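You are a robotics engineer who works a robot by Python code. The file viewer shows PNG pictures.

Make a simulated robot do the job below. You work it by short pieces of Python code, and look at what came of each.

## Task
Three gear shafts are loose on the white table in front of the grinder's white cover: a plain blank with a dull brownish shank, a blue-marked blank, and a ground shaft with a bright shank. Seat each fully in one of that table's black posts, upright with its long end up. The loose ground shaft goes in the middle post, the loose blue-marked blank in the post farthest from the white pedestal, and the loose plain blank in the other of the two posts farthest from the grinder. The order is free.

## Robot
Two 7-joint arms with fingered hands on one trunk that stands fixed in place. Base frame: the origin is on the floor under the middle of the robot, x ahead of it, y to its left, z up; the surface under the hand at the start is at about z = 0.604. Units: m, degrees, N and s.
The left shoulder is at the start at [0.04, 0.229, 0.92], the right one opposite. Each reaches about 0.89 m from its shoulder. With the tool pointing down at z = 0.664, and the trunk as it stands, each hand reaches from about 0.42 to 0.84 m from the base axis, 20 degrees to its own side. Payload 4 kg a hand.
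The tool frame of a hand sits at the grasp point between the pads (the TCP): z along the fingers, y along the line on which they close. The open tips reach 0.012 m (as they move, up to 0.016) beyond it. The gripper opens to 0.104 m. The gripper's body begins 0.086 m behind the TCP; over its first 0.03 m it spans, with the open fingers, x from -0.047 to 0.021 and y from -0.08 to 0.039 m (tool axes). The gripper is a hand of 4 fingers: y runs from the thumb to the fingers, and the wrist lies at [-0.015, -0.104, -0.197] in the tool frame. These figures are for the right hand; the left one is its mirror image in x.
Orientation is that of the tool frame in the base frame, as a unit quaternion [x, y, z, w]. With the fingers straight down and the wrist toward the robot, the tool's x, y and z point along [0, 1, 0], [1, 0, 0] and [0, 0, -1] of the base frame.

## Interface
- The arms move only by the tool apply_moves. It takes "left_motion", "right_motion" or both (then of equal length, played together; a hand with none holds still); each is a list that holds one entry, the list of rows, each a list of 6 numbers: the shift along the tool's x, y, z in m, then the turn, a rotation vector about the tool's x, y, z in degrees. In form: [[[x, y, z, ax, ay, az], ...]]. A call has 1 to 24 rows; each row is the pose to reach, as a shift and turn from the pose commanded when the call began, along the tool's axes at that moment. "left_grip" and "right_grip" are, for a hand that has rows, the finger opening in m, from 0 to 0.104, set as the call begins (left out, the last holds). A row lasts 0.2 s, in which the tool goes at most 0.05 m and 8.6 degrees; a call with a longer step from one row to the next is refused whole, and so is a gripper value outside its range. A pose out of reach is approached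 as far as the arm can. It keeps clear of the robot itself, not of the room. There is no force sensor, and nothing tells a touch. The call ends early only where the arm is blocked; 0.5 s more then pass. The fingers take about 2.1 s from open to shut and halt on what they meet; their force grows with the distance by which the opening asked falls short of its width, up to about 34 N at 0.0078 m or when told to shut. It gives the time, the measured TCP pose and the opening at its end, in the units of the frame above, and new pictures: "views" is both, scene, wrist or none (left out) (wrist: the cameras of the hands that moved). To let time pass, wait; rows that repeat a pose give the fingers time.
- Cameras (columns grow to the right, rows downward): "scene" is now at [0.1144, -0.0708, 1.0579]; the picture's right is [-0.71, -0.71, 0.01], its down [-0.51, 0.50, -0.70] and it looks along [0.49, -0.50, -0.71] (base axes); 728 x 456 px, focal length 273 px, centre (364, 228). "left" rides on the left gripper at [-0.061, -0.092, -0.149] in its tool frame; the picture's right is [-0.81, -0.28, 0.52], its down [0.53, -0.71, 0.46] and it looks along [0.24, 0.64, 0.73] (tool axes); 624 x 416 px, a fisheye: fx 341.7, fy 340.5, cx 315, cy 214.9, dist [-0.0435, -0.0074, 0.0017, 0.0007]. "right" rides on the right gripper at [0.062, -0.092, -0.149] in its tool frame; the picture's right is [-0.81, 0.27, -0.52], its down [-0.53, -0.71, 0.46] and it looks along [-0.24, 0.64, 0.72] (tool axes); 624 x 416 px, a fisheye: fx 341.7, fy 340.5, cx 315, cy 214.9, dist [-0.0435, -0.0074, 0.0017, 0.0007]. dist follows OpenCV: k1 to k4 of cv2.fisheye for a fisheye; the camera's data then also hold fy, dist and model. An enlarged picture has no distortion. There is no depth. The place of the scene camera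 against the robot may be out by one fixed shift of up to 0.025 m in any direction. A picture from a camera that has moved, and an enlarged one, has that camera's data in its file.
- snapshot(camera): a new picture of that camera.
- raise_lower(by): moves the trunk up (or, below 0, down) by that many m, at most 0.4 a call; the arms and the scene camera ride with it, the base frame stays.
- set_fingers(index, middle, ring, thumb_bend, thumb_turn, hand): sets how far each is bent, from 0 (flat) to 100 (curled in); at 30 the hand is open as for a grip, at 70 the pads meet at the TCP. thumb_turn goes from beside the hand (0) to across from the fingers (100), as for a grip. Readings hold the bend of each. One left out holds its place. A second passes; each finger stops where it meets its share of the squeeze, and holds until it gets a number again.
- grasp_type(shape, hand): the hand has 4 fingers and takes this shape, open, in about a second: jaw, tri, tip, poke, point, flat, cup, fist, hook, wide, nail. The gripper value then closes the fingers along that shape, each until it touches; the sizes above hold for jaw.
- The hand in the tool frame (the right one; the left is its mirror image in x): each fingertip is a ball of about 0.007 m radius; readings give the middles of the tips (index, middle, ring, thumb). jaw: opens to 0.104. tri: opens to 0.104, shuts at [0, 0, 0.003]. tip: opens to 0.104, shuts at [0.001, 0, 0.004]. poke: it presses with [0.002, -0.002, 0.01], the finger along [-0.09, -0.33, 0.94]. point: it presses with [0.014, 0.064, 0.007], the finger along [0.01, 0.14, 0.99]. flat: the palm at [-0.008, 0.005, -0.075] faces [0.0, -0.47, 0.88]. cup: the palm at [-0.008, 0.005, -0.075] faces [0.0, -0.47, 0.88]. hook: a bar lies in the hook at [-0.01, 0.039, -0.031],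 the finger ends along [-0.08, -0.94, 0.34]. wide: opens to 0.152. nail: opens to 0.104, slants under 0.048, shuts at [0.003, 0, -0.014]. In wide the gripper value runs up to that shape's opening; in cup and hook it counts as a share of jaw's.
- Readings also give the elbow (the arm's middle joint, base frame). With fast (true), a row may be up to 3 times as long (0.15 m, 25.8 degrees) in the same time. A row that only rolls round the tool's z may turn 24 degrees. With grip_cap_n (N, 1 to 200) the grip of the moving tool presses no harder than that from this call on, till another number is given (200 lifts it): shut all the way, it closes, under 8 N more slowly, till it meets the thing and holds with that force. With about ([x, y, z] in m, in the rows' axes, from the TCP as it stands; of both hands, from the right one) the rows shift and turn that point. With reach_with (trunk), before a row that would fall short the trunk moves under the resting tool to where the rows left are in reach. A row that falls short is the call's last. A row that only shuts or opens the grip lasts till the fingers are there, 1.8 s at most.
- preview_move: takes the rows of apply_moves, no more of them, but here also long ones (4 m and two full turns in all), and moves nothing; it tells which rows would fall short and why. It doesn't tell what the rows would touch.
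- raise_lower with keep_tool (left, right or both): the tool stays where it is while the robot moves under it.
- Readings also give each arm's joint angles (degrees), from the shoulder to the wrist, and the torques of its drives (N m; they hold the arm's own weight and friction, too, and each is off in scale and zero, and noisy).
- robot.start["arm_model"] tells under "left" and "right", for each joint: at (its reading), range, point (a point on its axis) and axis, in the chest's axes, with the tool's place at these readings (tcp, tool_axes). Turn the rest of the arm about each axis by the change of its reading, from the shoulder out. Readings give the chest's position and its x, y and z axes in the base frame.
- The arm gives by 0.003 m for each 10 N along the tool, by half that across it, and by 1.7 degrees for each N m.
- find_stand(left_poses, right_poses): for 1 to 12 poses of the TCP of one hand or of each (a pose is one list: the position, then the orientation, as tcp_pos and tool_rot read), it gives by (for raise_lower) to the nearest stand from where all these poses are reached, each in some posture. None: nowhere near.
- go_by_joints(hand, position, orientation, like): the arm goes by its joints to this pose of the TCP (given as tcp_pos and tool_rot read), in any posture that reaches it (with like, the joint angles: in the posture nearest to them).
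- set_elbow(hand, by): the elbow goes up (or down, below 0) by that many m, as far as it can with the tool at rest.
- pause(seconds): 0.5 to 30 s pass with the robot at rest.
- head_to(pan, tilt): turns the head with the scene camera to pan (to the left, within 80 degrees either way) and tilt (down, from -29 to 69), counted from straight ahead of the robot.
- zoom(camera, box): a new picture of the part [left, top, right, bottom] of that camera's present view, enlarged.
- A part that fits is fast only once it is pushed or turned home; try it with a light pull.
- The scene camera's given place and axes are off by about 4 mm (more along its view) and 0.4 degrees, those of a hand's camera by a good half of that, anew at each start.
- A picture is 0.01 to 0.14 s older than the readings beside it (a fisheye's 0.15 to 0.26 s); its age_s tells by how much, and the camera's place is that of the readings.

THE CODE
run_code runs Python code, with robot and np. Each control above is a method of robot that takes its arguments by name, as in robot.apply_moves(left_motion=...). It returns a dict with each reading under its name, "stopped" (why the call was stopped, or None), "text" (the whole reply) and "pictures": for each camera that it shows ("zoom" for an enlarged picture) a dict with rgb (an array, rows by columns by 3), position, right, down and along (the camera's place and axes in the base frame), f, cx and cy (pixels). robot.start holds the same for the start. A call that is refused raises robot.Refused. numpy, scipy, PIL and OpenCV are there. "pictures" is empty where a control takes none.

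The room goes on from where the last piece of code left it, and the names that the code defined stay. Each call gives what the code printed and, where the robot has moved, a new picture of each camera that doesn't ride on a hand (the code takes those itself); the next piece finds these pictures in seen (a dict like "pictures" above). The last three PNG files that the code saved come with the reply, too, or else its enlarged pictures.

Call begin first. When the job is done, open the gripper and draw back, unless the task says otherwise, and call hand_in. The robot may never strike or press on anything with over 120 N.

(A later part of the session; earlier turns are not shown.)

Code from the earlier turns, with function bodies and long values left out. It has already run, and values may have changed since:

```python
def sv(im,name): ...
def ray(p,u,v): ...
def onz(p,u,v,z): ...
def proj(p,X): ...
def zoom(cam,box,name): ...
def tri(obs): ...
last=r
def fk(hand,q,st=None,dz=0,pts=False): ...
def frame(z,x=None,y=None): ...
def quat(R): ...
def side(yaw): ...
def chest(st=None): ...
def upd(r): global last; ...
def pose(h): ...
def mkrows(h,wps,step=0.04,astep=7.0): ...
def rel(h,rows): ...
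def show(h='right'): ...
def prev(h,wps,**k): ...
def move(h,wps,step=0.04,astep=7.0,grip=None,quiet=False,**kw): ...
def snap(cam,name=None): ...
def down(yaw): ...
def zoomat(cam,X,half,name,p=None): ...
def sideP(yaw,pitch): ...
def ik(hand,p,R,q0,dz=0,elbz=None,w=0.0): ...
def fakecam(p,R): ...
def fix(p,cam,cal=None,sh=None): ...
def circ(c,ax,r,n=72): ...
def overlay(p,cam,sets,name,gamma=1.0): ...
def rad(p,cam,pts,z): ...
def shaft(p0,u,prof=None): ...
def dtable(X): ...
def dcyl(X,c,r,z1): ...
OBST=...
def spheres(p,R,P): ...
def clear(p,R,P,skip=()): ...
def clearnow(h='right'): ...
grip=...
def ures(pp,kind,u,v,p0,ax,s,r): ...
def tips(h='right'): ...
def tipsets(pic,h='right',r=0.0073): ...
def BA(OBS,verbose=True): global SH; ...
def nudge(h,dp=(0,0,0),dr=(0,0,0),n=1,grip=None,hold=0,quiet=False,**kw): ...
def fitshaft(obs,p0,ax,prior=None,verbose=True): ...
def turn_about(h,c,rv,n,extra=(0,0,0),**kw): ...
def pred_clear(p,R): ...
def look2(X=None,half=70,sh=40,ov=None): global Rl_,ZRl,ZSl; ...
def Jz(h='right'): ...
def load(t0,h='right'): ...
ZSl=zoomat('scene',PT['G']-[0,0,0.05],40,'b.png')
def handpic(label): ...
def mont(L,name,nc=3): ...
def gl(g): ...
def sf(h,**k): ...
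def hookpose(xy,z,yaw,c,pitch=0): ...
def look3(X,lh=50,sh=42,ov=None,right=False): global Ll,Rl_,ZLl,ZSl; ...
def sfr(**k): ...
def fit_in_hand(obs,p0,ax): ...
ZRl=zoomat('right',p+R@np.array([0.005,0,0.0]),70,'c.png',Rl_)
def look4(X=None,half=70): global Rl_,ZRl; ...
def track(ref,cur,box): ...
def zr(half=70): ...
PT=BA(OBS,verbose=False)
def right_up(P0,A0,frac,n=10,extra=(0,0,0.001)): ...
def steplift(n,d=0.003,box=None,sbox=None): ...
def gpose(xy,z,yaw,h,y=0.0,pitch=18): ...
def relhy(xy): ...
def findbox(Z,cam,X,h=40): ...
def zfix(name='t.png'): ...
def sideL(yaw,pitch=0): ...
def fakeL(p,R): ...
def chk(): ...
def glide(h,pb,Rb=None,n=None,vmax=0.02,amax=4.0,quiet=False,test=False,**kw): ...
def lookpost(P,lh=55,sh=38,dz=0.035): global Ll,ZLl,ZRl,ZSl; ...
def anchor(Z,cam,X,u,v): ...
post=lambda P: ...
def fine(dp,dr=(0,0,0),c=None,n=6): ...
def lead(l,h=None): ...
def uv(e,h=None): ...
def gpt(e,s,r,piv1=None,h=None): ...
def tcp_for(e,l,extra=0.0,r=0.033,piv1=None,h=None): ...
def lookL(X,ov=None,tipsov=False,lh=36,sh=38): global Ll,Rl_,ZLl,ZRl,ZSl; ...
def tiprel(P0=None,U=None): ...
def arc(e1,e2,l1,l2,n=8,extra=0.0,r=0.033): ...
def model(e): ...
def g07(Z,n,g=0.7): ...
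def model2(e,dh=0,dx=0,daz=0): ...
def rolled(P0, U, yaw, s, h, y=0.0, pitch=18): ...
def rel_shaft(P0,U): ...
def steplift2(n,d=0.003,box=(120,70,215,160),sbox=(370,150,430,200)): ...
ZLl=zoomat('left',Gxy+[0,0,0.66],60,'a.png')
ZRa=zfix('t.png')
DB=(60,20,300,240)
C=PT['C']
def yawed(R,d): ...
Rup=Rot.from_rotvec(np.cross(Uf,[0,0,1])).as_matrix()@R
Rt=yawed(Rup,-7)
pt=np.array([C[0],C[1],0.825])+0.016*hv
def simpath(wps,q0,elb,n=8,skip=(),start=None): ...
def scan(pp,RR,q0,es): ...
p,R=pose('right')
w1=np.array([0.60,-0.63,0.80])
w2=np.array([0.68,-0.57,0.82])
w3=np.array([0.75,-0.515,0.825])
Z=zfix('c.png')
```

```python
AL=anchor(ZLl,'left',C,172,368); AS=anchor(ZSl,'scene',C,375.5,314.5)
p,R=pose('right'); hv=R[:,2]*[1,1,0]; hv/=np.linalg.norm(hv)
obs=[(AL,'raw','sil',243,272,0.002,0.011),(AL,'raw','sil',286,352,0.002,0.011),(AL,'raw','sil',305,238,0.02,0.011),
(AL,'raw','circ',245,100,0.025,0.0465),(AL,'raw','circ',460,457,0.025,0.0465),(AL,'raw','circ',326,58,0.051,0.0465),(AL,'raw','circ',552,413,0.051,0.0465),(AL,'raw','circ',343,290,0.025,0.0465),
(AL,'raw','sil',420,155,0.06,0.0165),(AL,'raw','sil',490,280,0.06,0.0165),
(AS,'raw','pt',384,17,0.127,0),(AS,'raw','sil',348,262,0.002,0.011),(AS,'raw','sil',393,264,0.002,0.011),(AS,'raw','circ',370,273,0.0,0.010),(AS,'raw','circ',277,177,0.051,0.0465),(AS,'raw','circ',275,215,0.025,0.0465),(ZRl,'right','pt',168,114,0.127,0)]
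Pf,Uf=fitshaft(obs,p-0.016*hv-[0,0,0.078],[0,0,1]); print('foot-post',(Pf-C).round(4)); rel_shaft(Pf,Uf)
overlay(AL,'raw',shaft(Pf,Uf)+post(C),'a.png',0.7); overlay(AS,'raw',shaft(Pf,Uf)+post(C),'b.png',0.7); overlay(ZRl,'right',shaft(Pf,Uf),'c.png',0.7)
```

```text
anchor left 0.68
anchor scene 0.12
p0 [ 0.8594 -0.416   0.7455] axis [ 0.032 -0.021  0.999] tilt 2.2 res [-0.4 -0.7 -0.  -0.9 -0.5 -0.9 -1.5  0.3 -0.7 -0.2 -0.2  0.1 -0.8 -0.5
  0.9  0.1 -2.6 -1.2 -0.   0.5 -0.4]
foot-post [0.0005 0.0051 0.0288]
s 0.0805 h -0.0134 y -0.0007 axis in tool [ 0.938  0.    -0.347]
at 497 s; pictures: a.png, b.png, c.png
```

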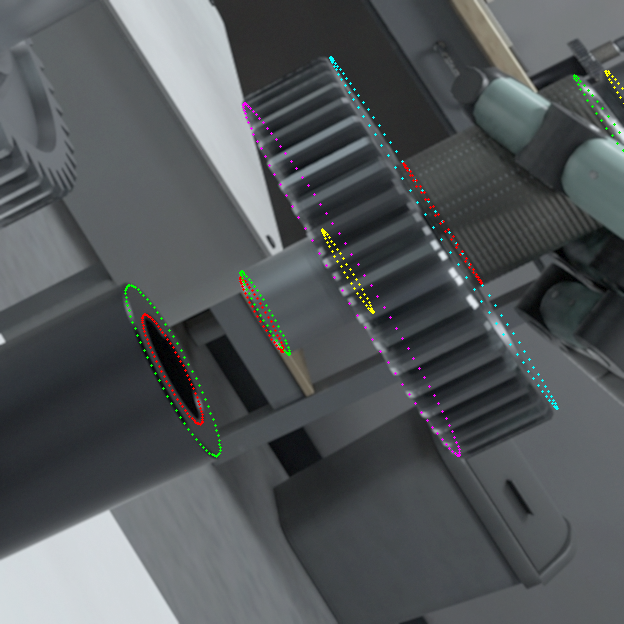

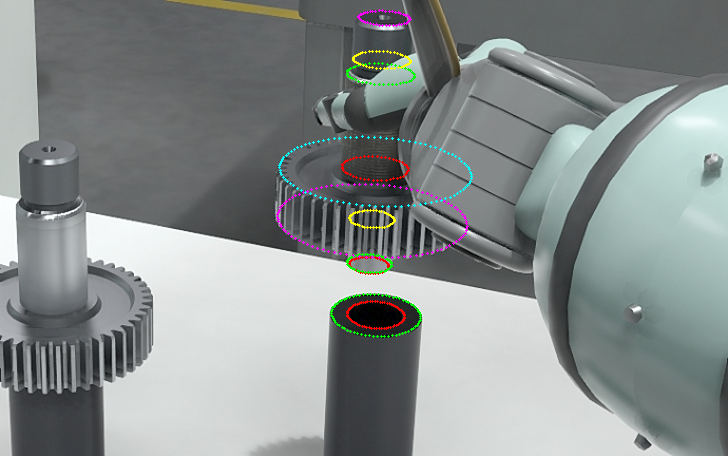

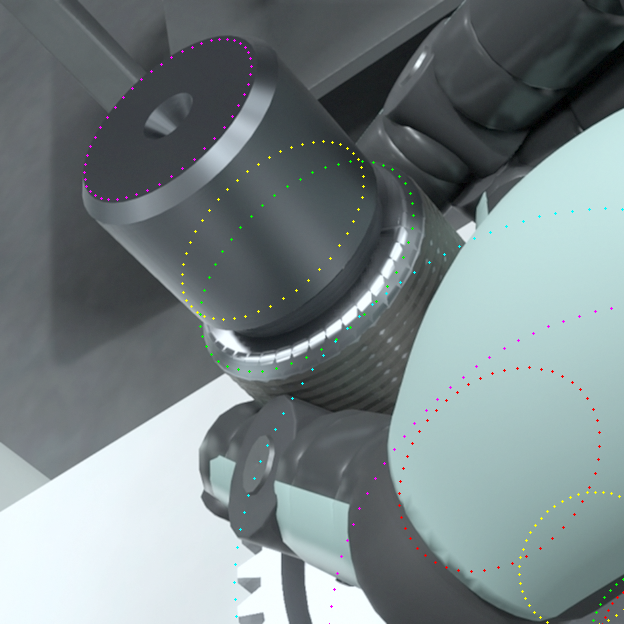

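```python
dr=np.degrees(np.cross(Uf,[0,0,1])); dp=np.array([C[0]-Pf[0],C[1]-Pf[1],-0.018])
fine(dp,dr,c=Pf,n=10); clearnow()
Pe=Pf+dp
lookpost(C,lh=36,sh=36,dz=0.03)
overlay(ZLl,'left',[],'a.png',0.7); overlay(ZSl,'scene',[],'b.png',0.7)
```

```text
right t 500.3 pos [ 0.8717 -0.4202  0.8083] z [ 0.897  0.274 -0.348] x [0.332 0.103 0.938] w 0.0136 q [74.8, 35.2, -71.5, 47.9, 9.6, -35.0, 147.2] elb [0.33, -0.4026, 0.8875] tau [39.36, 4.44, 15.23, 4.84, -1.73, 1.14, 0.41] chest [0.0153, -0.0015, 0.9559] stopped None
clear {'table': (0.188, 'hand')}
at 501 s; pictures: scene, c.png, a.png, b.png
```

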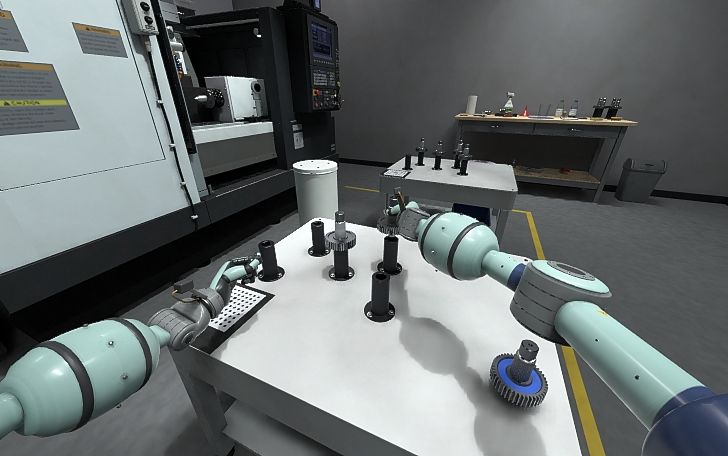

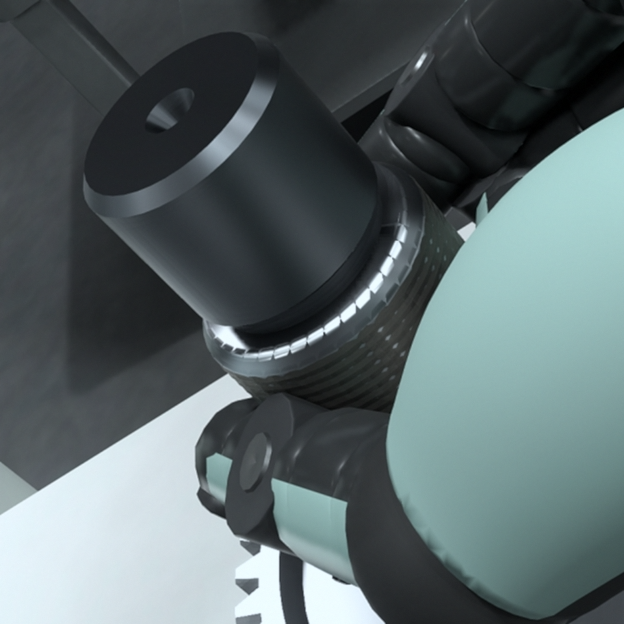

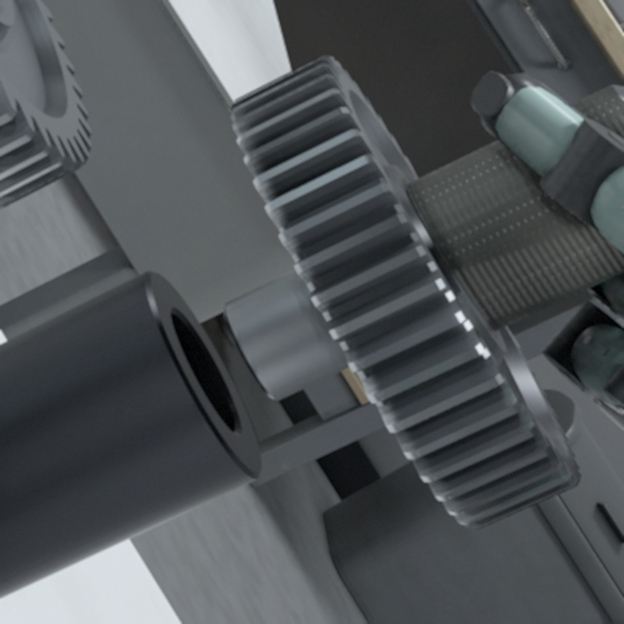

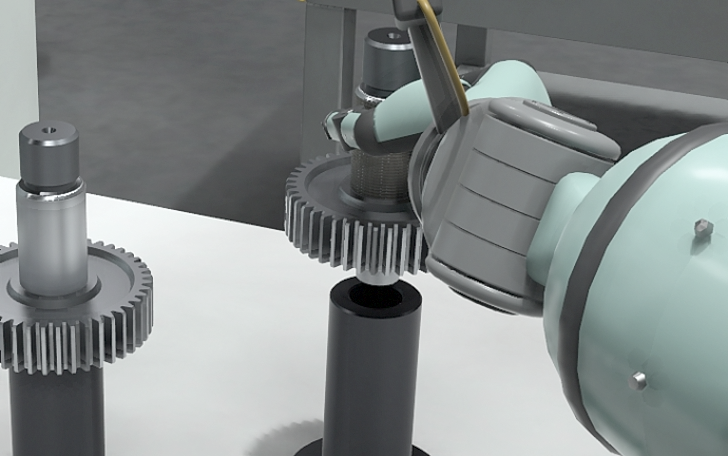

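```python
AL=anchor(ZLl,'left',C,205,370.5); AS=anchor(ZSl,'scene',C,376,296.5)
obs=[(AL,'raw','sil',226,303,0.002,0.011),(AL,'raw','sil',275,399,0.002,0.011),(AL,'raw','sil',290,273,0.02,0.011),(AL,'raw','sil',340,370,0.02,0.011),
(AL,'raw','circ',233,103,0.025,0.0465),(AL,'raw','circ',470,526,0.025,0.0465),(AL,'raw','circ',330,56,0.051,0.0465),(AL,'raw','circ',578,480,0.051,0.0465),(AL,'raw','circ',333,338,0.025,0.0465),
(AL,'raw','sil',430,172,0.06,0.0165),(AL,'raw','sil',520,324,0.06,0.0165),
(AS,'raw','pt',394,35,0.127,0),(AS,'raw','sil',356,274,0.002,0.011),(AS,'raw','sil',400,276,0.002,0.011),(AS,'raw','circ',378,286,0.0,0.010),(AS,'raw','circ',286,187,0.051,0.0465),(AS,'raw','circ',285,228,0.025,0.0465),(ZRl,'right','pt',170,109,0.127,0)]
Pf,Uf=fitshaft(obs,Pe,[0,0,1]); print('foot-post',(Pf-C).round(4)); rel_shaft(Pf,Uf)
Pf2,Uf2=fitshaft(obs[:-1],Pe,[0,0,1]); print('foot-post',(Pf2-C).round(4))
overlay(AL,'raw',shaft(Pf,Uf)+post(C),'a.png',0.7); overlay(AS,'raw',shaft(Pf,Uf)+post(C),'b.png',0.7)
```

```text
anchor left 0.71
anchor scene 0.14
p0 [ 0.8583 -0.4206  0.7275] axis [ 0.005 -0.018  1.   ] tilt 1.1 res [-0.3 -0.4 -0.4 -0.2 -0.8 -0.4 -1.  -1.6 -0.4  0.1  0.8 -0.7 -0.1 -1.6
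 -0.4  0.5  0.6 -1.9 -0.9  0.4  1.4 -0.5]
foot-post [-0.0005  0.0004  0.0109]
s 0.0809 h -0.0131 y -0.0017 axis in tool [ 0.937  0.021 -0.348]
p0 [ 0.8583 -0.4206  0.7278] axis [-0.    -0.007  1.   ] tilt 0.4 res [-0.3 -0.4 -0.4 -0.2 -0.8 -0.3 -1.  -1.5 -0.   0.1  0.7 -0.3  0.8 -1.9
 -0.5  0.5  0.5 -1.3 -0.7]
foot-post [-0.0006  0.0005  0.0111]
at 501 s; pictures: a.png, b.png
```

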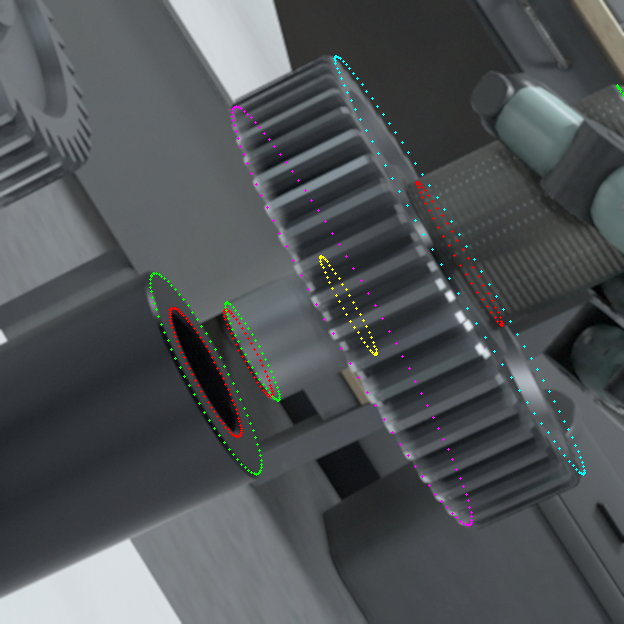

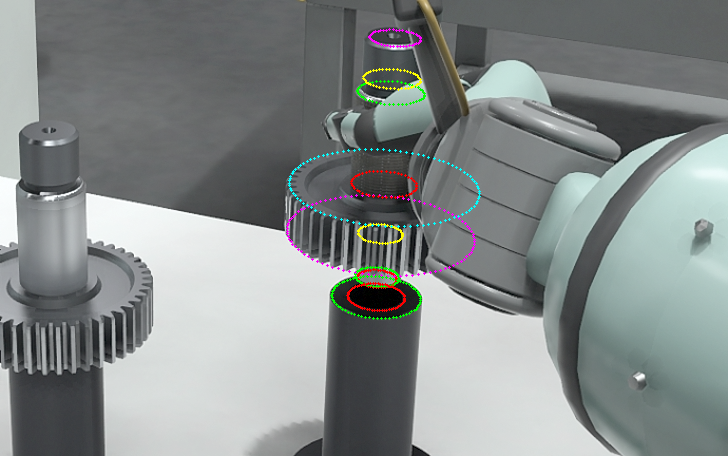

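```python
TAU0=np.array(last['right_joint torques'])
fine((0.0005,-0.0004,-0.016),(0,0,0),n=10); upd(robot.pause(seconds=0.5)); load(TAU0)
ZLl=zoomat('left',C+[0,0,0.02],36,'a.png'); g07(ZLl,'a.png')
J=Jz(); Fz=(np.array(last['right_joint torques'])-TAU0)@J[:,2]/(J[:,2]@J[:,2])
if Fz>-6:
    fine((0,0,-0.014),(0,0,0),n=8); upd(robot.pause(seconds=0.5)); load(TAU0); clearnow()
    ZL2=zoomat('left',C+[0,0,0.02],36,'b.png'); g07(ZL2,'b.png')
Z=zfix('c.png')
```

```text
right t 502.9 pos [ 0.871  -0.4192  0.7903] z [ 0.899  0.271 -0.345] x [0.33  0.101 0.939] w 0.0136 q [73.5, 34.5, -71.3, 46.4, 7.1, -33.6, 149.7] elb [0.3325, -0.4, 0.8826] tau [39.27, 4.33, 14.92, 4.76, -1.85, 0.99, 0.5] chest [0.0154, -0.0015, 0.9556] stopped None
dtau [ 0.15  0.5  -0.77  0.27  0.04 -0.15 -0.05] Jz [ 0.817  0.056  0.313  0.138 -0.081  0.075  0.036] Fz -0.1
right t 505.2 pos [ 0.8716 -0.4196  0.7779] z [ 0.898  0.272 -0.345] x [0.33  0.1   0.939] w 0.0144 q [72.4, 33.7, -71.3, 44.9, 5.0, -32.4, 151.8] elb [0.3298, -0.3959, 0.8748] tau [39.1, 4.61, 14.4, 4.28, -1.71, 0.9, 0.41] chest [0.0168, -0.0013, 0.957] stopped None
dtau [ 0.34  0.81 -0.99 -0.04  0.   -0.27 -0.05] Jz [ 0.817  0.059  0.304  0.138 -0.078  0.068  0.036] Fz -0.0
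clear {'table': (0.157, 'hand'), 'blue': (0.075, 'upper'), 'D': (0.072, 'fore'), 'C': (0.062, 'hand')}
at 506 s; pictures: scene, a.png, b.png, c.png
```

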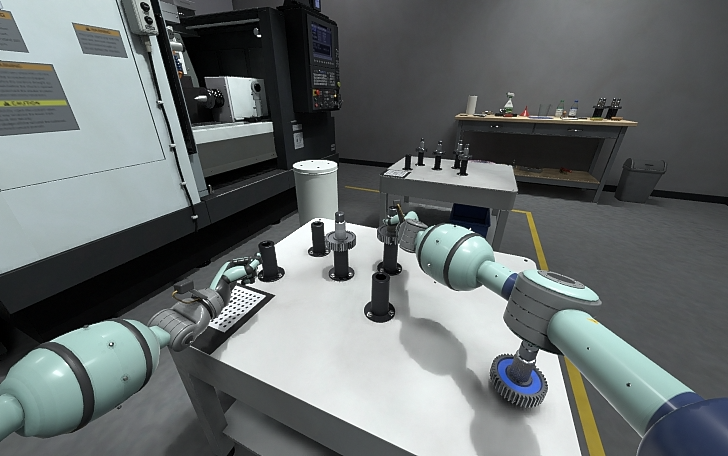

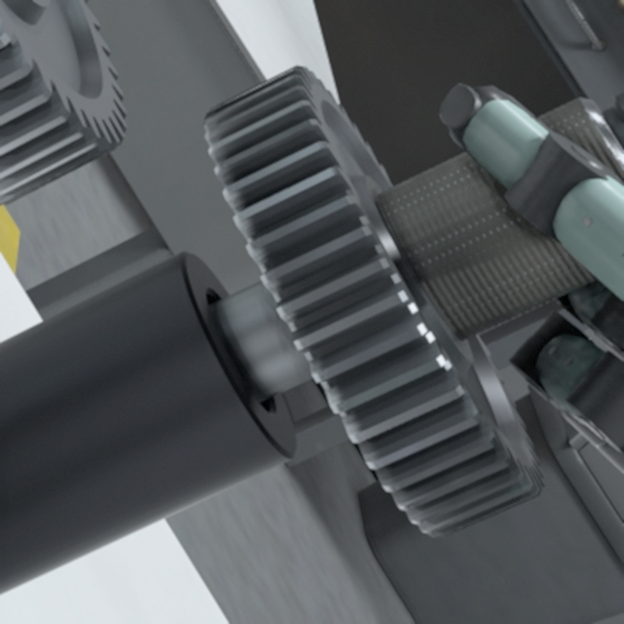

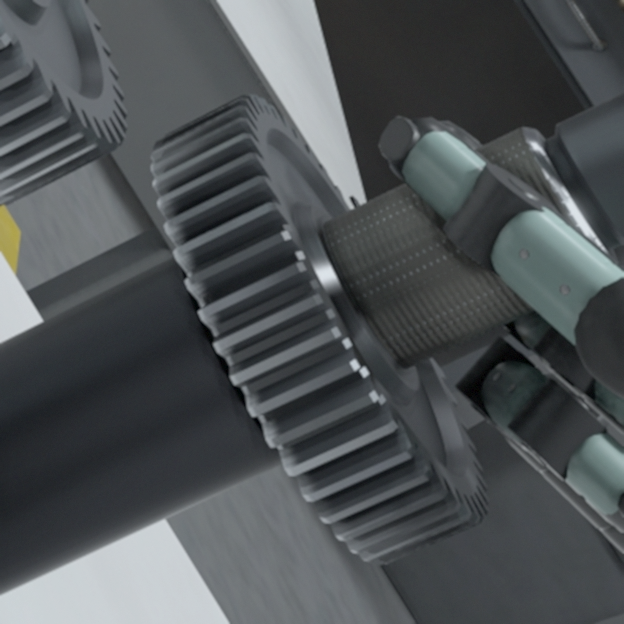

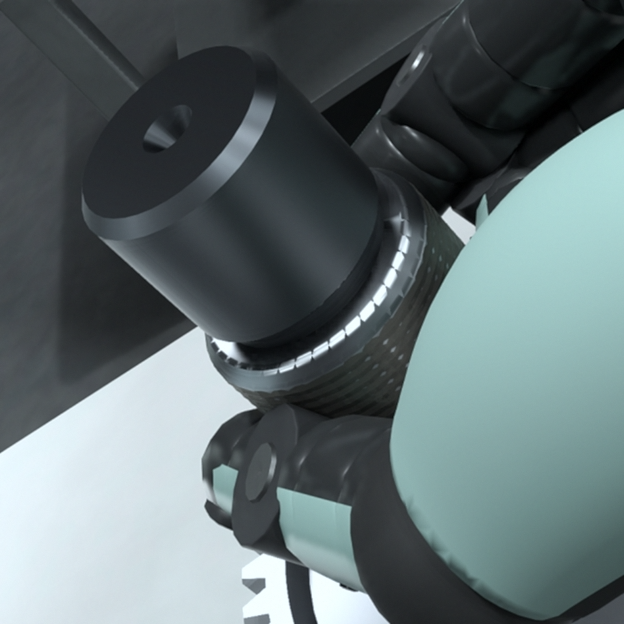

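```python
def Fz():
    J=Jz(); return (np.array(last['right_joint torques'])-TAU0)@J[:,2]/(J[:,2]@J[:,2])
for i in range(5):
    nudge('right',(0,0,-0.0025),n=2,hold=1,quiet=True); upd(robot.pause(seconds=0.5)); f=Fz(); print(last['right_tcp_pos'],round(f,1),last['right_gripper_width'])
    if f<-12: break
load(TAU0)
lookpost(C,lh=40,sh=36,dz=0.03); g07(ZLl,'a.png'); g07(ZSl,'b.png')
```

```text
[0.8716, -0.4196, 0.7757] 0.1 0.0143
[0.8724, -0.4198, 0.7733] -3.9 0.0143
[0.8725, -0.4196, 0.773] -9.7 0.0146
[0.8725, -0.4196, 0.7729] -13.8 0.0146
dtau [-10.67  -1.99  -6.41  -0.03   1.18  -0.54  -0.3 ] Jz [ 0.817  0.061  0.295  0.14  -0.075  0.068  0.036] Fz -13.8
at 512 s; pictures: scene, c.png, a.png, b.png
```

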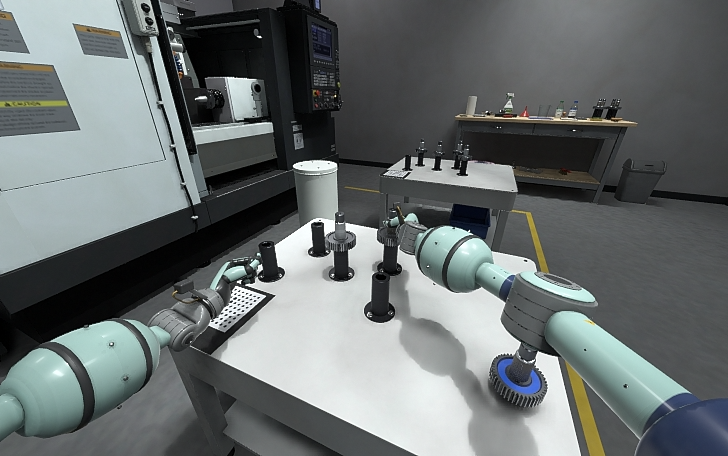

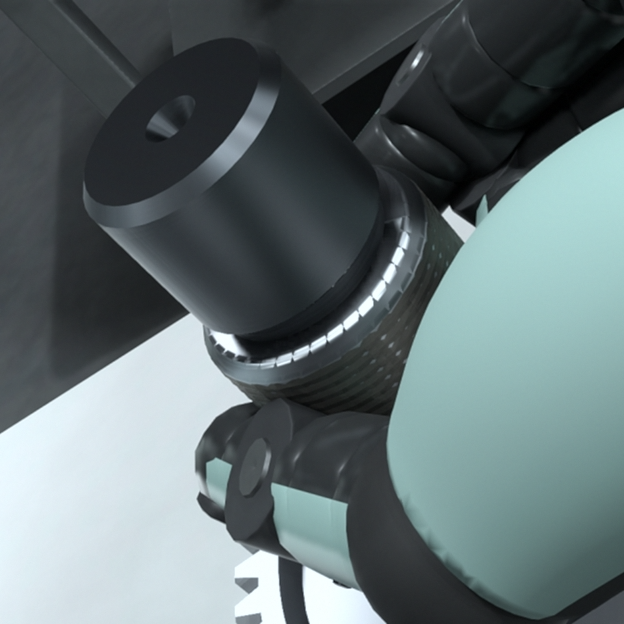

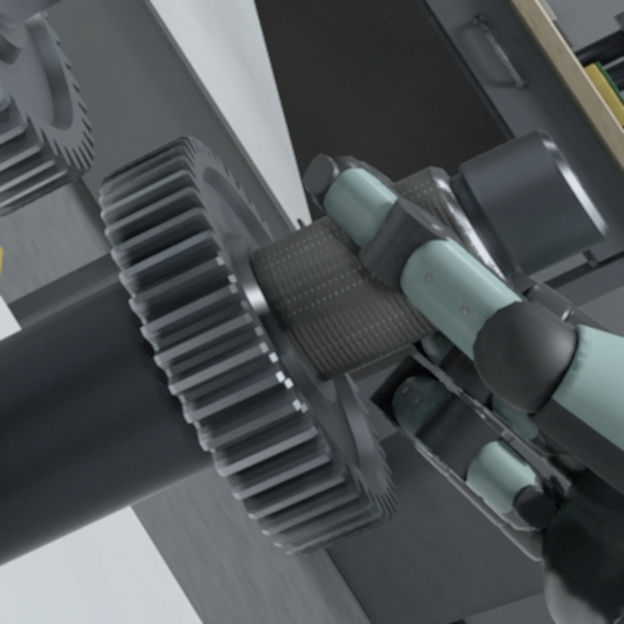

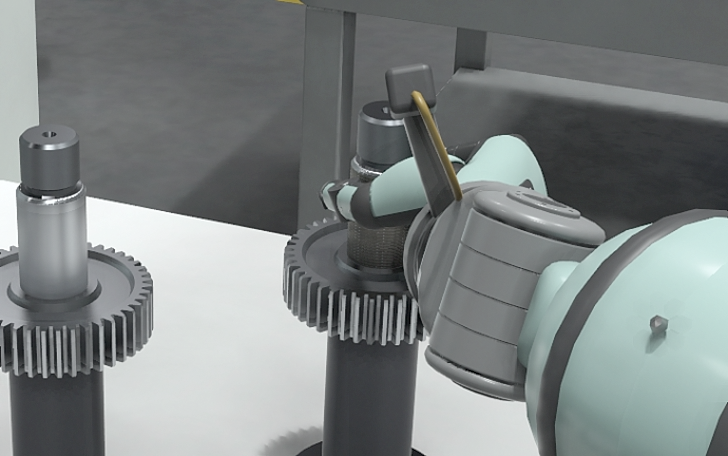

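```python
sfr(index=58,thumb_bend=54); sfr(index=42,thumb_bend=40)
p,R=pose('right'); hv=R[:,2]*[1,1,0]; hv/=np.linalg.norm(hv); print(p)
Z=zfix('c.png')
p2=p-0.045*hv+[0,0,0.02]; print(pred_clear(p2,R))
glide('right',p2,R,vmax=0.008); clearnow()
lookpost(C,lh=45,sh=36,dz=0.03); g07(ZLl,'a.png'); g07(ZSl,'b.png')
```

```text
{'index': 58, 'thumb_bend': 54} [59.0, 100.0, 100.0, 52.0, 100.0] [[-0.0002, 0.0239, 0.0008], [-0.0092, -0.0002, -0.0603], [-0.0255, -0.0036, -0.0655], [-0.0001, -0.0249, 0.0011]] [24.18, 1.64, 6.92, 2.59, -0.44, 0.36, -0.11]
{'index': 42, 'thumb_bend': 40} [42.0, 100.0, 100.0, 41.0, 100.0] [[0.0059, 0.0431, 0.0037], [-0.0092, -0.0002, -0.0603], [-0.0255, -0.0036, -0.0655], [-0.0039, -0.0469, 0.0023]] [24.91, 1.94, 7.26, 2.83, -0.49, 0.39, -0.12]
[ 0.8705 -0.42    0.7698]
{'table': (0.169, 'hand')}
right t 517.6 pos [ 0.8288 -0.4327  0.7864] z [ 0.897  0.275 -0.345] x [0.329 0.104 0.938] w 0.0751 q [68.3, 43.8, -68.7, 62.2, 5.3, -39.1, 151.8] elb [0.2907, -0.4452, 0.8713] tau [22.3, 4.98, 10.07, 2.19, -0.67, 0.28, -0.03] chest [0.0129, 0.0004, 0.9578] stopped None
clear {'table': (0.166, 'hand'), 'blue': (0.074, 'upper')}
at 518 s; pictures: scene, c.png, a.png, b.png
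```

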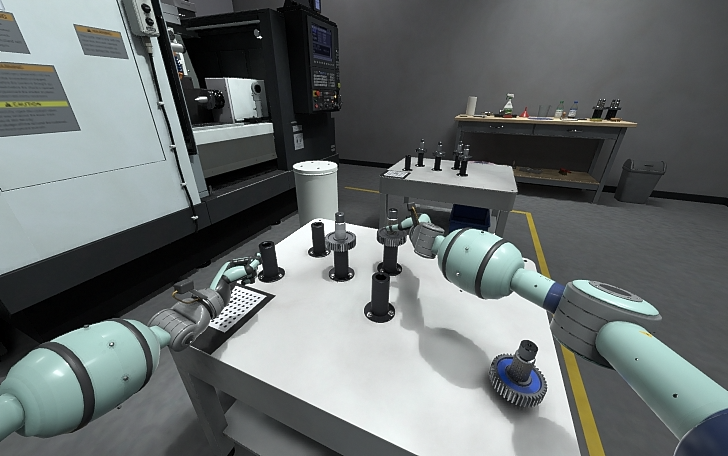

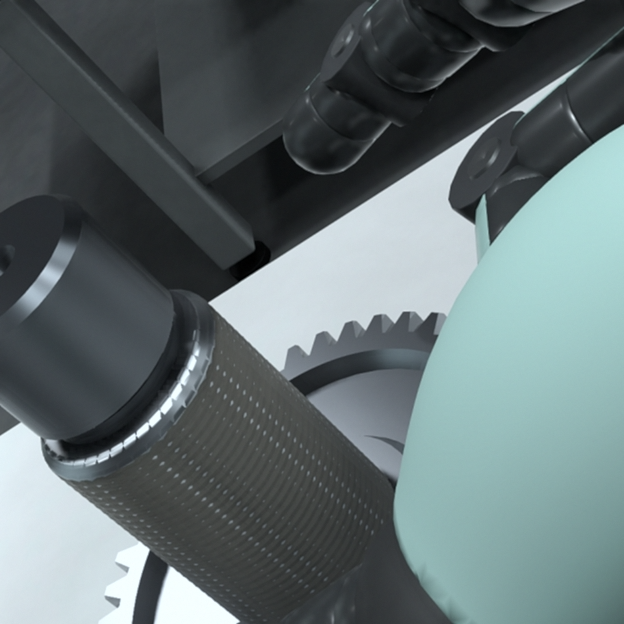

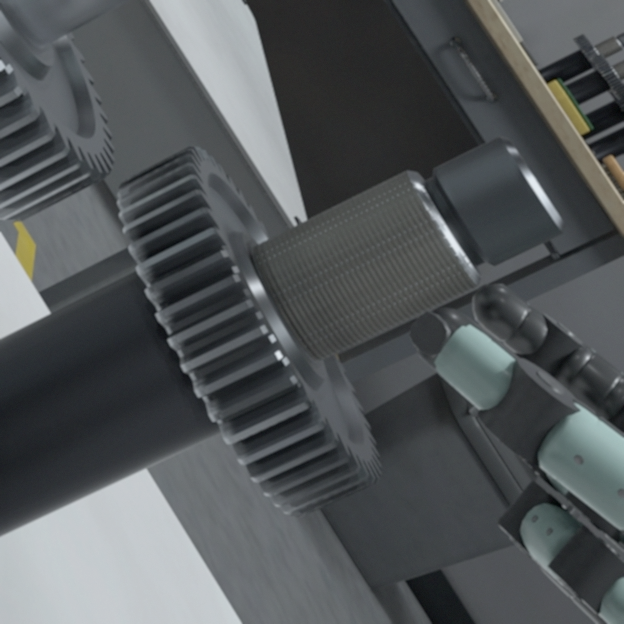

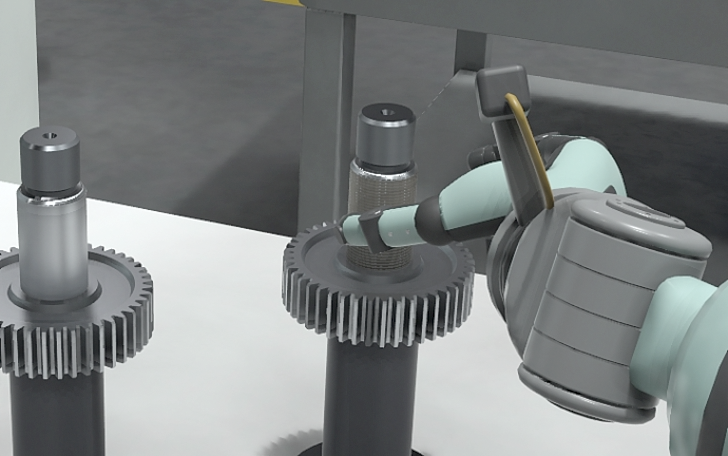

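```python
OBST['C']=[(C,0.024,0.717),(C,0.047,0.745),(C,0.017,0.82)]
p,R=pose('right'); p2=np.array([0.76,-0.47,0.87]); print(pred_clear(p2,R)); glide('right',p2,R,vmax=0.03); clearnow()
Bl=PT['Bl']; D=PT['D']
for yaw in (15,30,45,60):
    p,R=gpose(Bl,0.683,yaw,-0.01)
    print('yaw',yaw)
    for q0 in ([-20,50,30,120,60,-30,90],[20,60,-20,120,130,-30,30],[-20,50,30,120,120,30,30]):
        q=np.array(q0,float)
        for e in (0.76,0.82,0.88):
            q,er,ea,PP=ik('right',p,R,q,elbz=e); print('   ',e,np.round(q),round(er,4),round(ea,1),PP[3].round(2),clear(p,R,PP,skip=('blue',)))
```

```text
{'table': (0.193, 'upper')}
right t 519.9 pos [ 0.7599 -0.4707  0.872 ] z [ 0.897  0.275 -0.345] x [0.329 0.104 0.938] w 0.0751 q [73.0, 60.1, -68.4, 83.6, 17.5, -47.5, 144.9] elb [0.2314, -0.5122, 0.9059] tau [18.4, 4.2, 11.63, 0.95, -0.71, 0.34, -0.13] chest [0.0129, -0.0006, 0.9531] stopped None
clear {'table': (0.227, 'upper')}
yaw 15
    0.76 [-49.  38.  24. 134. -25. -37. 151.] 0.0 0.0 [-0.13 -0.45  0.76] {'table': (0.059, 'hand')}
    0.82 [-57.  51.  22. 134. -36. -45. 172.] 0.0 0.0 [-0.11 -0.5   0.82] {'table': (0.059, 'hand')}
    0.88 [-57.  51.  22. 134. -36. -45. 172.] 0.0 0.0 [-0.11 -0.5   0.82] {'table': (0.059, 'hand')}
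    0.76 [  96.  105. -147.  134.  137.   63.   20.] 0.0001 0.0 [-0.02 -0.57  0.92] {'table': (0.059, 'hand')}
    0.82 [  96.  105. -147.  134.  137.   63.   20.] 0.0001 0.0 [-0.01 -0.57  0.92] {'table': (0.059, 'hand')}
    0.88 [  96.  105. -147.  134.  137.   63.   20.] 0.0 0.0 [-0.01 -0.57  0.92] {'table': (0.059, 'hand')}
    0.76 [-49.  38.  24. 134. 155.  37. -29.] 0.0 0.0 [-0.13 -0.45  0.76] {'table': (0.059, 'hand')}
    0.82 [-57.  52.  22. 134. 144.  45.  -7.] 0.0 0.0 [-0.11 -0.51  0.82] {'table': (0.059, 'hand')}
    0.88 [-66.  63.  23. 134. 139.  53.   7.] 0.0 0.0 [-0.07 -0.54  0.87] {'table': (0.059, 'hand')}
yaw 30
    0.76 [-50.  35.  33. 128.  13. -15. 114.] 0.0 0.0 [-0.14 -0.44  0.76] {'table': (0.059, 'hand')}
    0.82 [-60.  47.  32. 128. -33. -18. 168.] 0.0 0.0 [-0.13 -0.49  0.82] {'table': (0.059, 'hand')}
    0.88 [-61.  49.  32. 128. -36. -19. 172.] 0.0 0.0 [-0.12 -0.5   0.83] {'table': (0.059, 'hand')}
    0.76 [-55.  42.  32. 128. 164.  15. -32.] 0.0 0.0 [-0.14 -0.47  0.79] {'table': (0.059, 'hand')}
    0.82 [-60.  47.  32. 128. 147.  18. -12.] 0.0 0.0 [-0.13 -0.49  0.82] {'table': (0.059, 'hand')}
    0.88 [-66.  54.  32. 128. 134.  23.   6.] 0.0 0.0 [-0.11 -0.52  0.85] {'table': (0.059, 'hand')}
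    0.76 [-55.  42.  32. 128. 164.  15. -32.] 0.0 0.0 [-0.14 -0.47  0.79] {'table': (0.059, 'hand')}
    0.82 [-60.  47.  32. 128. 147.  18. -12.] 0.0 0.0 [-0.13 -0.49  0.82] {'table': (0.059, 'hand')}
    0.88 [-66.  54.  32. 128. 134.  23.   6.] 0.0 0.0 [-0.11 -0.52  0.85] {'table': (0.059, 'hand')}
yaw 45
    0.76 [-48.  37.  38. 119.  99. -18.  29.] 0.0 0.0 [-0.13 -0.45  0.76] {'table': (0.059, 'hand')}
    0.82 [-58.  48.  36. 119. 139.  -5.  -4.] 0.0 0.0 [-0.12 -0.5   0.82] {'table': (0.059, 'hand')}
    0.88 [-60.  50.  37. 119. 164.  -4. -28.] 0.0 0.0 [-0.12 -0.5   0.83] {'table': (0.059, 'hand')}
    0.76 [-48.  37.  38. 119.  99. -18.  29.] 0.0 0.0 [-0.13 -0.45  0.76] {'table': (0.059, 'hand')}
    0.82 [-58.  48.  36. 119. 139.  -5.  -4.] 0.0 0.0 [-0.12 -0.5   0.82] {'table': (0.059, 'hand')}
    0.88 [-60.  50.  37. 119. 164.  -4. -28.] 0.0 0.0 [-0.12 -0.5   0.83] {'table': (0.059, 'hand')}
    0.76 [-48.  37.  38. 119.  99. -18.  29.] 0.0 0.0 [-0.13 -0.45  0.76] {'table': (0.059, 'hand')}
    0.82 [-58.  48.  36. 119. 139.  -5.  -4.] 0.0 0.0 [-0.12 -0.5   0.82] {'table': (0.059, 'hand')}
    0.88 [-60.  50.  37. 119. 164.  -4. -28.] 0.0 0.0 [-0.12 -0.5   0.83] {'table': (0.059, 'hand')}
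yaw 60
    0.76 [-43.  42.  39. 109. 123. -36.   5.] 0.0 0.0 [-0.1  -0.47  0.76] {'table': (0.059, 'hand')}
    0.82 [-54.  52.  37. 109. 148. -26. -14.] 0.0 0.0 [-0.1  -0.51  0.82] {'table': (0.059, 'hand')}
    0.88 [-60.  57.  38. 109. 164. -24. -27.] 0.0 0.0 [-0.09 -0.53  0.85] {'table': (0.059, 'hand')}
    0.76 [-43.  42.  39. 109. 123. -36.   5.] 0.0 0.0 [-0.1  -0.47  0.76] {'table': (0.059, 'hand')}
    0.82 [-54.  52.  37. 109. 148. -26. -14.] 0.0 0.0 [-0.1  -0.51  0.82] {'table': (0.059, 'hand')}
    0.88 [-60.  57.  38. 109. 164. -24. -27.] 0.0 0.0 [-0.09 -0.53  0.85] {'table': (0.059, 'hand')}
    0.76 [-43.  42.  39. 109. 123. -36.   5.] 0.0 0.0 [-0.1  -0.47  0.76] {'table': (0.059, 'hand')}
    0.82 [-54.  52.  37. 109. 148. -26. -14.] 0.0 0.0 [-0.1  -0.51  0.82] {'table': (0.059, 'hand')}
    0.88 [-60.  57.  38. 109. 164. -24. -27.] 0.0 0.0 [-0.09 -0.53  0.85] {'table': (0.059, 'hand')}
at 520 s; pictures: scene
```

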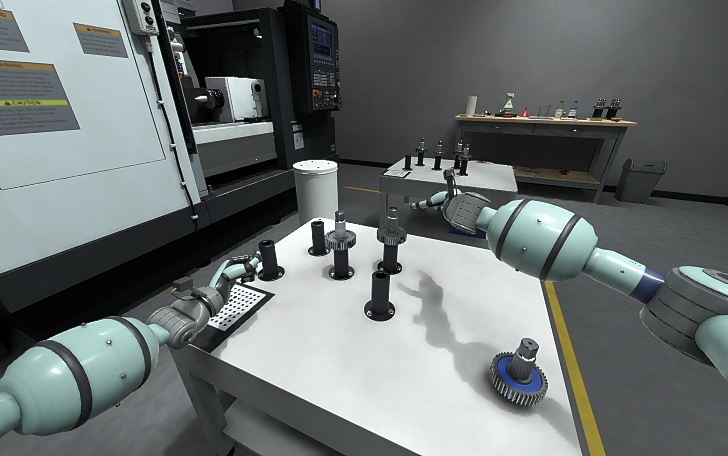

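```python
r=upd(robot.head_to(pan=-80,tilt=55)); sv(r['pictures']['scene']['rgb'],'a.png')
upd(robot.head_to(pan=-45,tilt=45))
YB=48
wA=(np.array([0.56,-0.50,0.88]),sideP(38,18)); wB=gpose(Bl,0.83,YB,0.03); wC=gpose(Bl,0.69,YB,0.008)
q=simpath([wA,wB],last['right_joint angles'],0.84,n=8)
q=simpath([wC],q,0.76,n=4,skip=('blue',),start=wB)
print('carry')
for yd in (48,35):
    q2=simpath([gpose(Bl,0.82,YB,-0.014),gpose(D,0.825,yd,-0.014),gpose(D,0.77,yd,-0.014)],q,0.78,n=4,skip=('blue','D'),start=wC)
prev('right',[wA,wB,wC])
```

```text
0 [ 0.71  -0.478  0.874] [ 44.  61. -30.  94.  22. -48. 125.] 0.0 0.0 elb [ 0.2  -0.52  0.84] {'table': (0.173, 'upper')}
0 [ 0.66  -0.485  0.876] [ 28.  67. -14. 102.  30. -43. 120.] 0.0 0.0 elb [ 0.14 -0.54  0.84] {'table': (0.194, 'upper')}
0 [ 0.61  -0.493  0.878] [  5.  70.   9. 107.  41. -38. 111.] 0.0 0.0 elb [ 0.09 -0.55  0.84] {'table': (0.218, 'upper')}
0 [ 0.56 -0.5   0.88] [-19.  69.  33. 111.  57. -33.  96.] 0.0 0.0 elb [ 0.04 -0.56  0.84] {'table': (0.23, 'fore')}
1 [ 0.511 -0.496  0.867] [-38.  64.  49. 117.  65. -30.  89.] 0.0 0.0 elb [-0.01 -0.55  0.84] {'table': (0.233, 'fore')}
1 [ 0.462 -0.492  0.855] [-50.  58.  59. 121.  77. -27.  76.] 0.0 0.0 elb [-0.06 -0.54  0.84] {'table': (0.231, 'hand')}
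1 [ 0.414 -0.488  0.842] [-58.  51.  64. 124.  93. -26.  59.] 0.0 0.0 elb [-0.11 -0.51  0.84] {'table': (0.218, 'hand')}
1 [ 0.365 -0.485  0.83 ] [-63.  44.  68. 126. 110. -28.  41.] 0.0 0.0 elb [-0.15 -0.49  0.84] {'table': (0.207, 'hand')}
0 [ 0.372 -0.476  0.76 ] [-47.  36.  54. 123. 100. -35.  36.] 0.0 0.0 elb [-0.13 -0.45  0.76] {'table': (0.136, 'hand')}
0 [ 0.379 -0.468  0.69 ] [-48.  37.  42. 117. 110. -25.  19.] 0.0 0.0 elb [-0.13 -0.45  0.76] {'table': (0.066, 'hand')}
carry
0 [ 0.387 -0.46   0.755] [-50.  40.  50. 124.  98. -27.  39.] 0.0 0.0 elb [-0.13 -0.47  0.78] {'table': (0.131, 'hand')}
0 [ 0.394 -0.452  0.82 ] [-47.  42.  58. 130.  88. -35.  57.] 0.0 0.0 elb [-0.11 -0.48  0.78] {'table': (0.196, 'hand')}
1 [ 0.543 -0.374  0.822] [-12.  59.  18. 123.  46. -35.  98.] 0.0 0.0 elb [ 0.04 -0.53  0.78] {'table': (0.163, 'fore')}
1 [ 0.692 -0.295  0.825] [ 36.  51. -27. 102.  31. -38. 108.] 0.0 0.0 elb [ 0.21 -0.49  0.78] {'table': (0.107, 'upper')}
2 [ 0.692 -0.295  0.798] [ 35.  52. -30. 101.  27. -34. 112.] 0.0 0.0 elb [ 0.2  -0.49  0.78] {'table': (0.108, 'upper')}
2 [ 0.692 -0.295  0.77 ] [ 34.  53. -34.  99.  22. -30. 118.] 0.0 0.0 elb [ 0.2  -0.49  0.78] {'table': (0.11, 'upper')}
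0 [ 0.387 -0.46   0.755] [-50.  40.  50. 124.  98. -27.  39.] 0.0 0.0 elb [-0.13 -0.47  0.78] {'table': (0.131, 'hand')}
0 [ 0.394 -0.452  0.82 ] [-47.  42.  58. 130.  88. -35.  57.] 0.0 0.0 elb [-0.11 -0.48  0.78] {'table': (0.196, 'hand')}
1 [ 0.544 -0.375  0.822] [-11.  59.  16. 127.  31. -40. 113.] 0.0 0.0 elb [ 0.05 -0.53  0.78] {'table': (0.162, 'fore')}
1 [ 0.694 -0.298  0.825] [ 38.  49. -33. 107.  10. -52. 129.] 0.0 0.0 elb [ 0.22 -0.48  0.78] {'table': (0.104, 'upper')}
2 [ 0.694 -0.298  0.798] [ 37.  50. -36. 106.   6. -49. 134.] 0.0 0.0 elb [ 0.21 -0.48  0.78] {'table': (0.105, 'upper')}
2 [ 0.694 -0.298  0.77 ] [ 37.  51. -40. 104.   2. -46. 140.] 0.0 0.0 elb [ 0.21 -0.49  0.78] {'table': (0.106, 'upper')}
preview: every row is in reach
right fingertips at the last pose, as now bent (base frame): [[0.416, -0.49, 0.692], [0.34, -0.509, 0.697], [0.33, -0.516, 0.683], [0.346, -0.434, 0.683]]
at 523 s; pictures: scene, a.png
```

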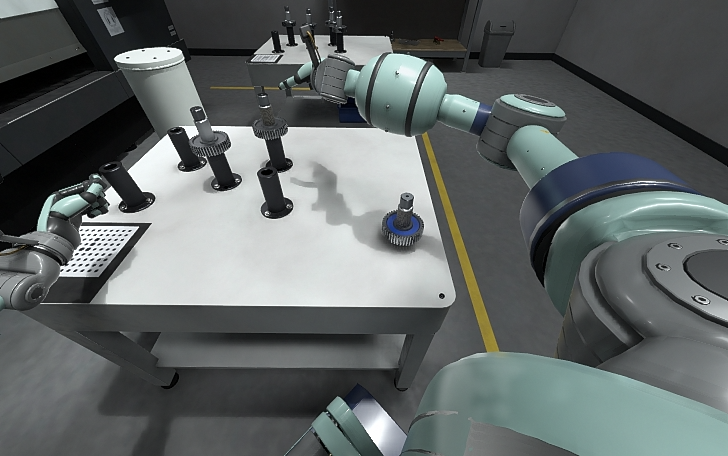

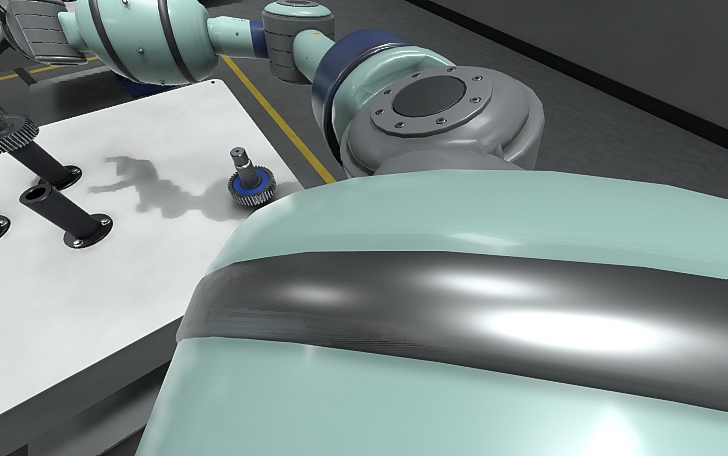

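```python
upd(robot.grasp_type(shape='tip',hand='right')); grip('right',0.07,2)
glide('right',(pose('right')[0]+wA[0])/2+[0,0,0.005],sideP(28,19),vmax=0.035); clearnow()
glide('right',*wA,vmax=0.035); clearnow()
if last['right_elbow'][2]>0.85: upd(robot.set_elbow(hand='right',by=float(0.83-last['right_elbow'][2]))); show(); clearnow()
glide('right',(wA[0]+wB[0])/2,sideP(43,18),vmax=0.03); clearnow()
if last['right_elbow'][2]>0.83: upd(robot.set_elbow(hand='right',by=float(0.80-last['right_elbow'][2]))); show(); clearnow()
glide('right',*wB,vmax=0.03); clearnow()
```

```text
w 0.0718 [43.0, 93.0, 95.0, 42.0, 100.0] [[-0.0002, 0.0416, 0.0043], [-0.0088, -0.0041, -0.0473], [-0.024, -0.0072, -0.0554], [0.0001, -0.0434, 0.0031]] None
right t 527.1 pos [ 0.6605 -0.4847  0.8792] z [ 0.837  0.439 -0.325] x [0.287 0.154 0.946] w 0.0705 q [65.9, 80.1, -66.4, 101.6, 22.6, -34.4, 145.5] elb [0.1237, -0.564, 0.9326] tau [13.64, 7.15, 12.68, 0.07, -0.52, 0.32, -0.13] chest [0.0136, 0.0001, 0.9583] stopped None
clear {'table': (0.257, 'hand')}
right t 529.2 pos [ 0.5601 -0.4986  0.8792] z [ 0.749  0.588 -0.305] x [0.241 0.187 0.952] w 0.0705 q [62.1, 99.3, -70.0, 111.2, 23.8, -13.4, 149.1] elb [0.0214, -0.5752, 0.9769] tau [7.75, 9.54, 12.0, -0.81, -0.28, 0.17, -0.04] chest [0.0128, 0.001, 0.9537] stopped None
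clear {'table': (0.255, 'hand')}
right t 532.3 pos [ 0.5595 -0.4989  0.8781] z [ 0.749  0.587 -0.308] x [0.242 0.19  0.952] w 0.0705 q [146.8, 105.3, -140.1, 111.3, 53.6, -25.9, 105.8] elb [0.019, -0.5666, 0.8802] tau [6.79, -14.18, 12.12, 1.68, -0.24, 0.7, -0.04] chest [0.0133, 0.0003, 0.9532] stopped None
clear {'table': (0.244, 'fore')}
right t 534.6 pos [ 0.4621 -0.4919  0.8559] z [ 0.699  0.648 -0.303] x [0.22  0.208 0.953] w 0.0705 q [119.5, 118.9, -117.0, 121.2, 76.7, -19.6, 80.2] elb [-0.0787, -0.5442, 0.8781] tau [2.43, -7.87, 11.0, 1.77, -0.1, 0.81, -0.04] chest [0.0129, -0.0014, 0.9586] stopped None
clear {'table': (0.231, 'hand')}
right t 536.0 pos [ 0.4618 -0.4922  0.8564] z [ 0.698  0.648 -0.305] x [0.223 0.209 0.952] w 0.0705 q [141.6, 126.2, -125.9, 121.3, 76.4, -35.0, 72.7] elb [-0.059, -0.5197, 0.8006] tau [2.27, -12.07, 10.61, 3.27, 0.04, 0.81, -0.09] chest [0.0129, 0.0003, 0.9546] stopped None
clear {'table': (0.222, 'fore')}
right t 537.6 pos [ 0.3644 -0.485   0.8304] z [ 0.636  0.705 -0.313] x [0.207 0.236 0.95 ] w 0.0705 q [128.3, 139.8, -114.4, 126.0, 101.8, -37.7, 45.3] elb [-0.1493, -0.4731, 0.793] tau [-1.79, -8.82, 9.63, 2.89, 0.31, 0.59, -0.17] chest [0.0128, 0.0002, 0.955] stopped None
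clear {'table': (0.208, 'hand')}
at 538 s; pictures: scene
```

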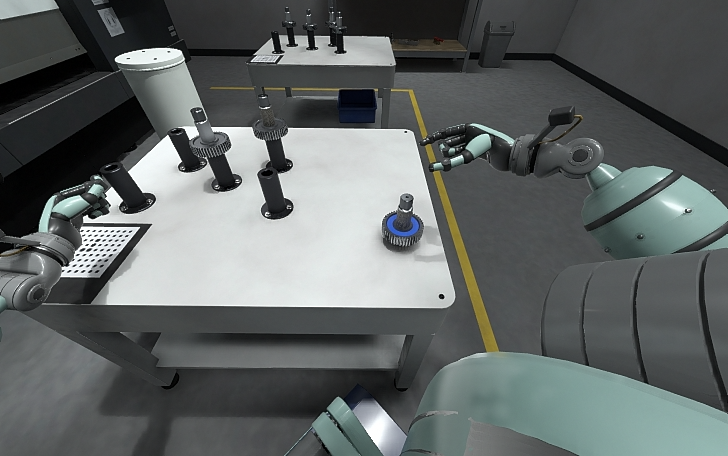

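```python
wH=(np.array([0.47,-0.52,0.93]),sideP(45,18))
glide('right',*wH,vmax=0.04); clearnow()
qt,er,ea,PP=ik('right',*wH,[-40,58,55,120,70,-30,80],elbz=0.85); print(np.round(qt),er,PP[3])
q0=np.array(last['right_joint angles'])
for s in np.linspace(0,1,7):
    pp,RR,PP=fk('right',q0+(qt-q0)*s,pts=True); print(round(s,2),pp.round(3),PP[3].round(2),clear(pp,RR,PP))
```

```text
right t 539.2 pos [ 0.4708 -0.52    0.9279] z [ 0.669  0.676 -0.309] x [0.225 0.213 0.951] w 0.0705 q [129.0, 115.3, -109.8, 113.9, 93.3, -35.4, 68.0] elb [-0.0489, -0.5532, 0.8696] tau [2.55, -10.28, 11.69, 1.38, 0.01, 0.77, -0.04] chest [0.0128, 0.0004, 0.9543] stopped None
clear {'table': (0.273, 'upper')}
[-43.  63.  66. 114.  90. -40.  68.] 1.0566572953291203e-08 [-0.02828998 -0.54828572  0.84999522]
0.0 [ 0.471 -0.52   0.928] [-0.04 -0.55  0.87] {'table': (0.273, 'upper')}
0.17 [ 0.487 -0.494  0.98 ] [-0.02 -0.57  0.95] {'table': (0.305, 'upper')}
0.33 [ 0.523 -0.421  1.   ] [ 0.04 -0.57  0.98] {'table': (0.316, 'upper')}
0.5 [ 0.544 -0.358  0.994] [ 0.08 -0.57  0.96] {'table': (0.302, 'upper')}
0.67 [ 0.547 -0.35   0.978] [ 0.1  -0.57  0.91] {'table': (0.276, 'upper')}
0.83 [ 0.528 -0.412  0.952] [ 0.05 -0.56  0.86] {'table': (0.253, 'upper')}
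1.0 [ 0.47 -0.52  0.93] [-0.03 -0.55  0.85] {'table': (0.263, 'upper')}
at 539 s; pictures: scene
```

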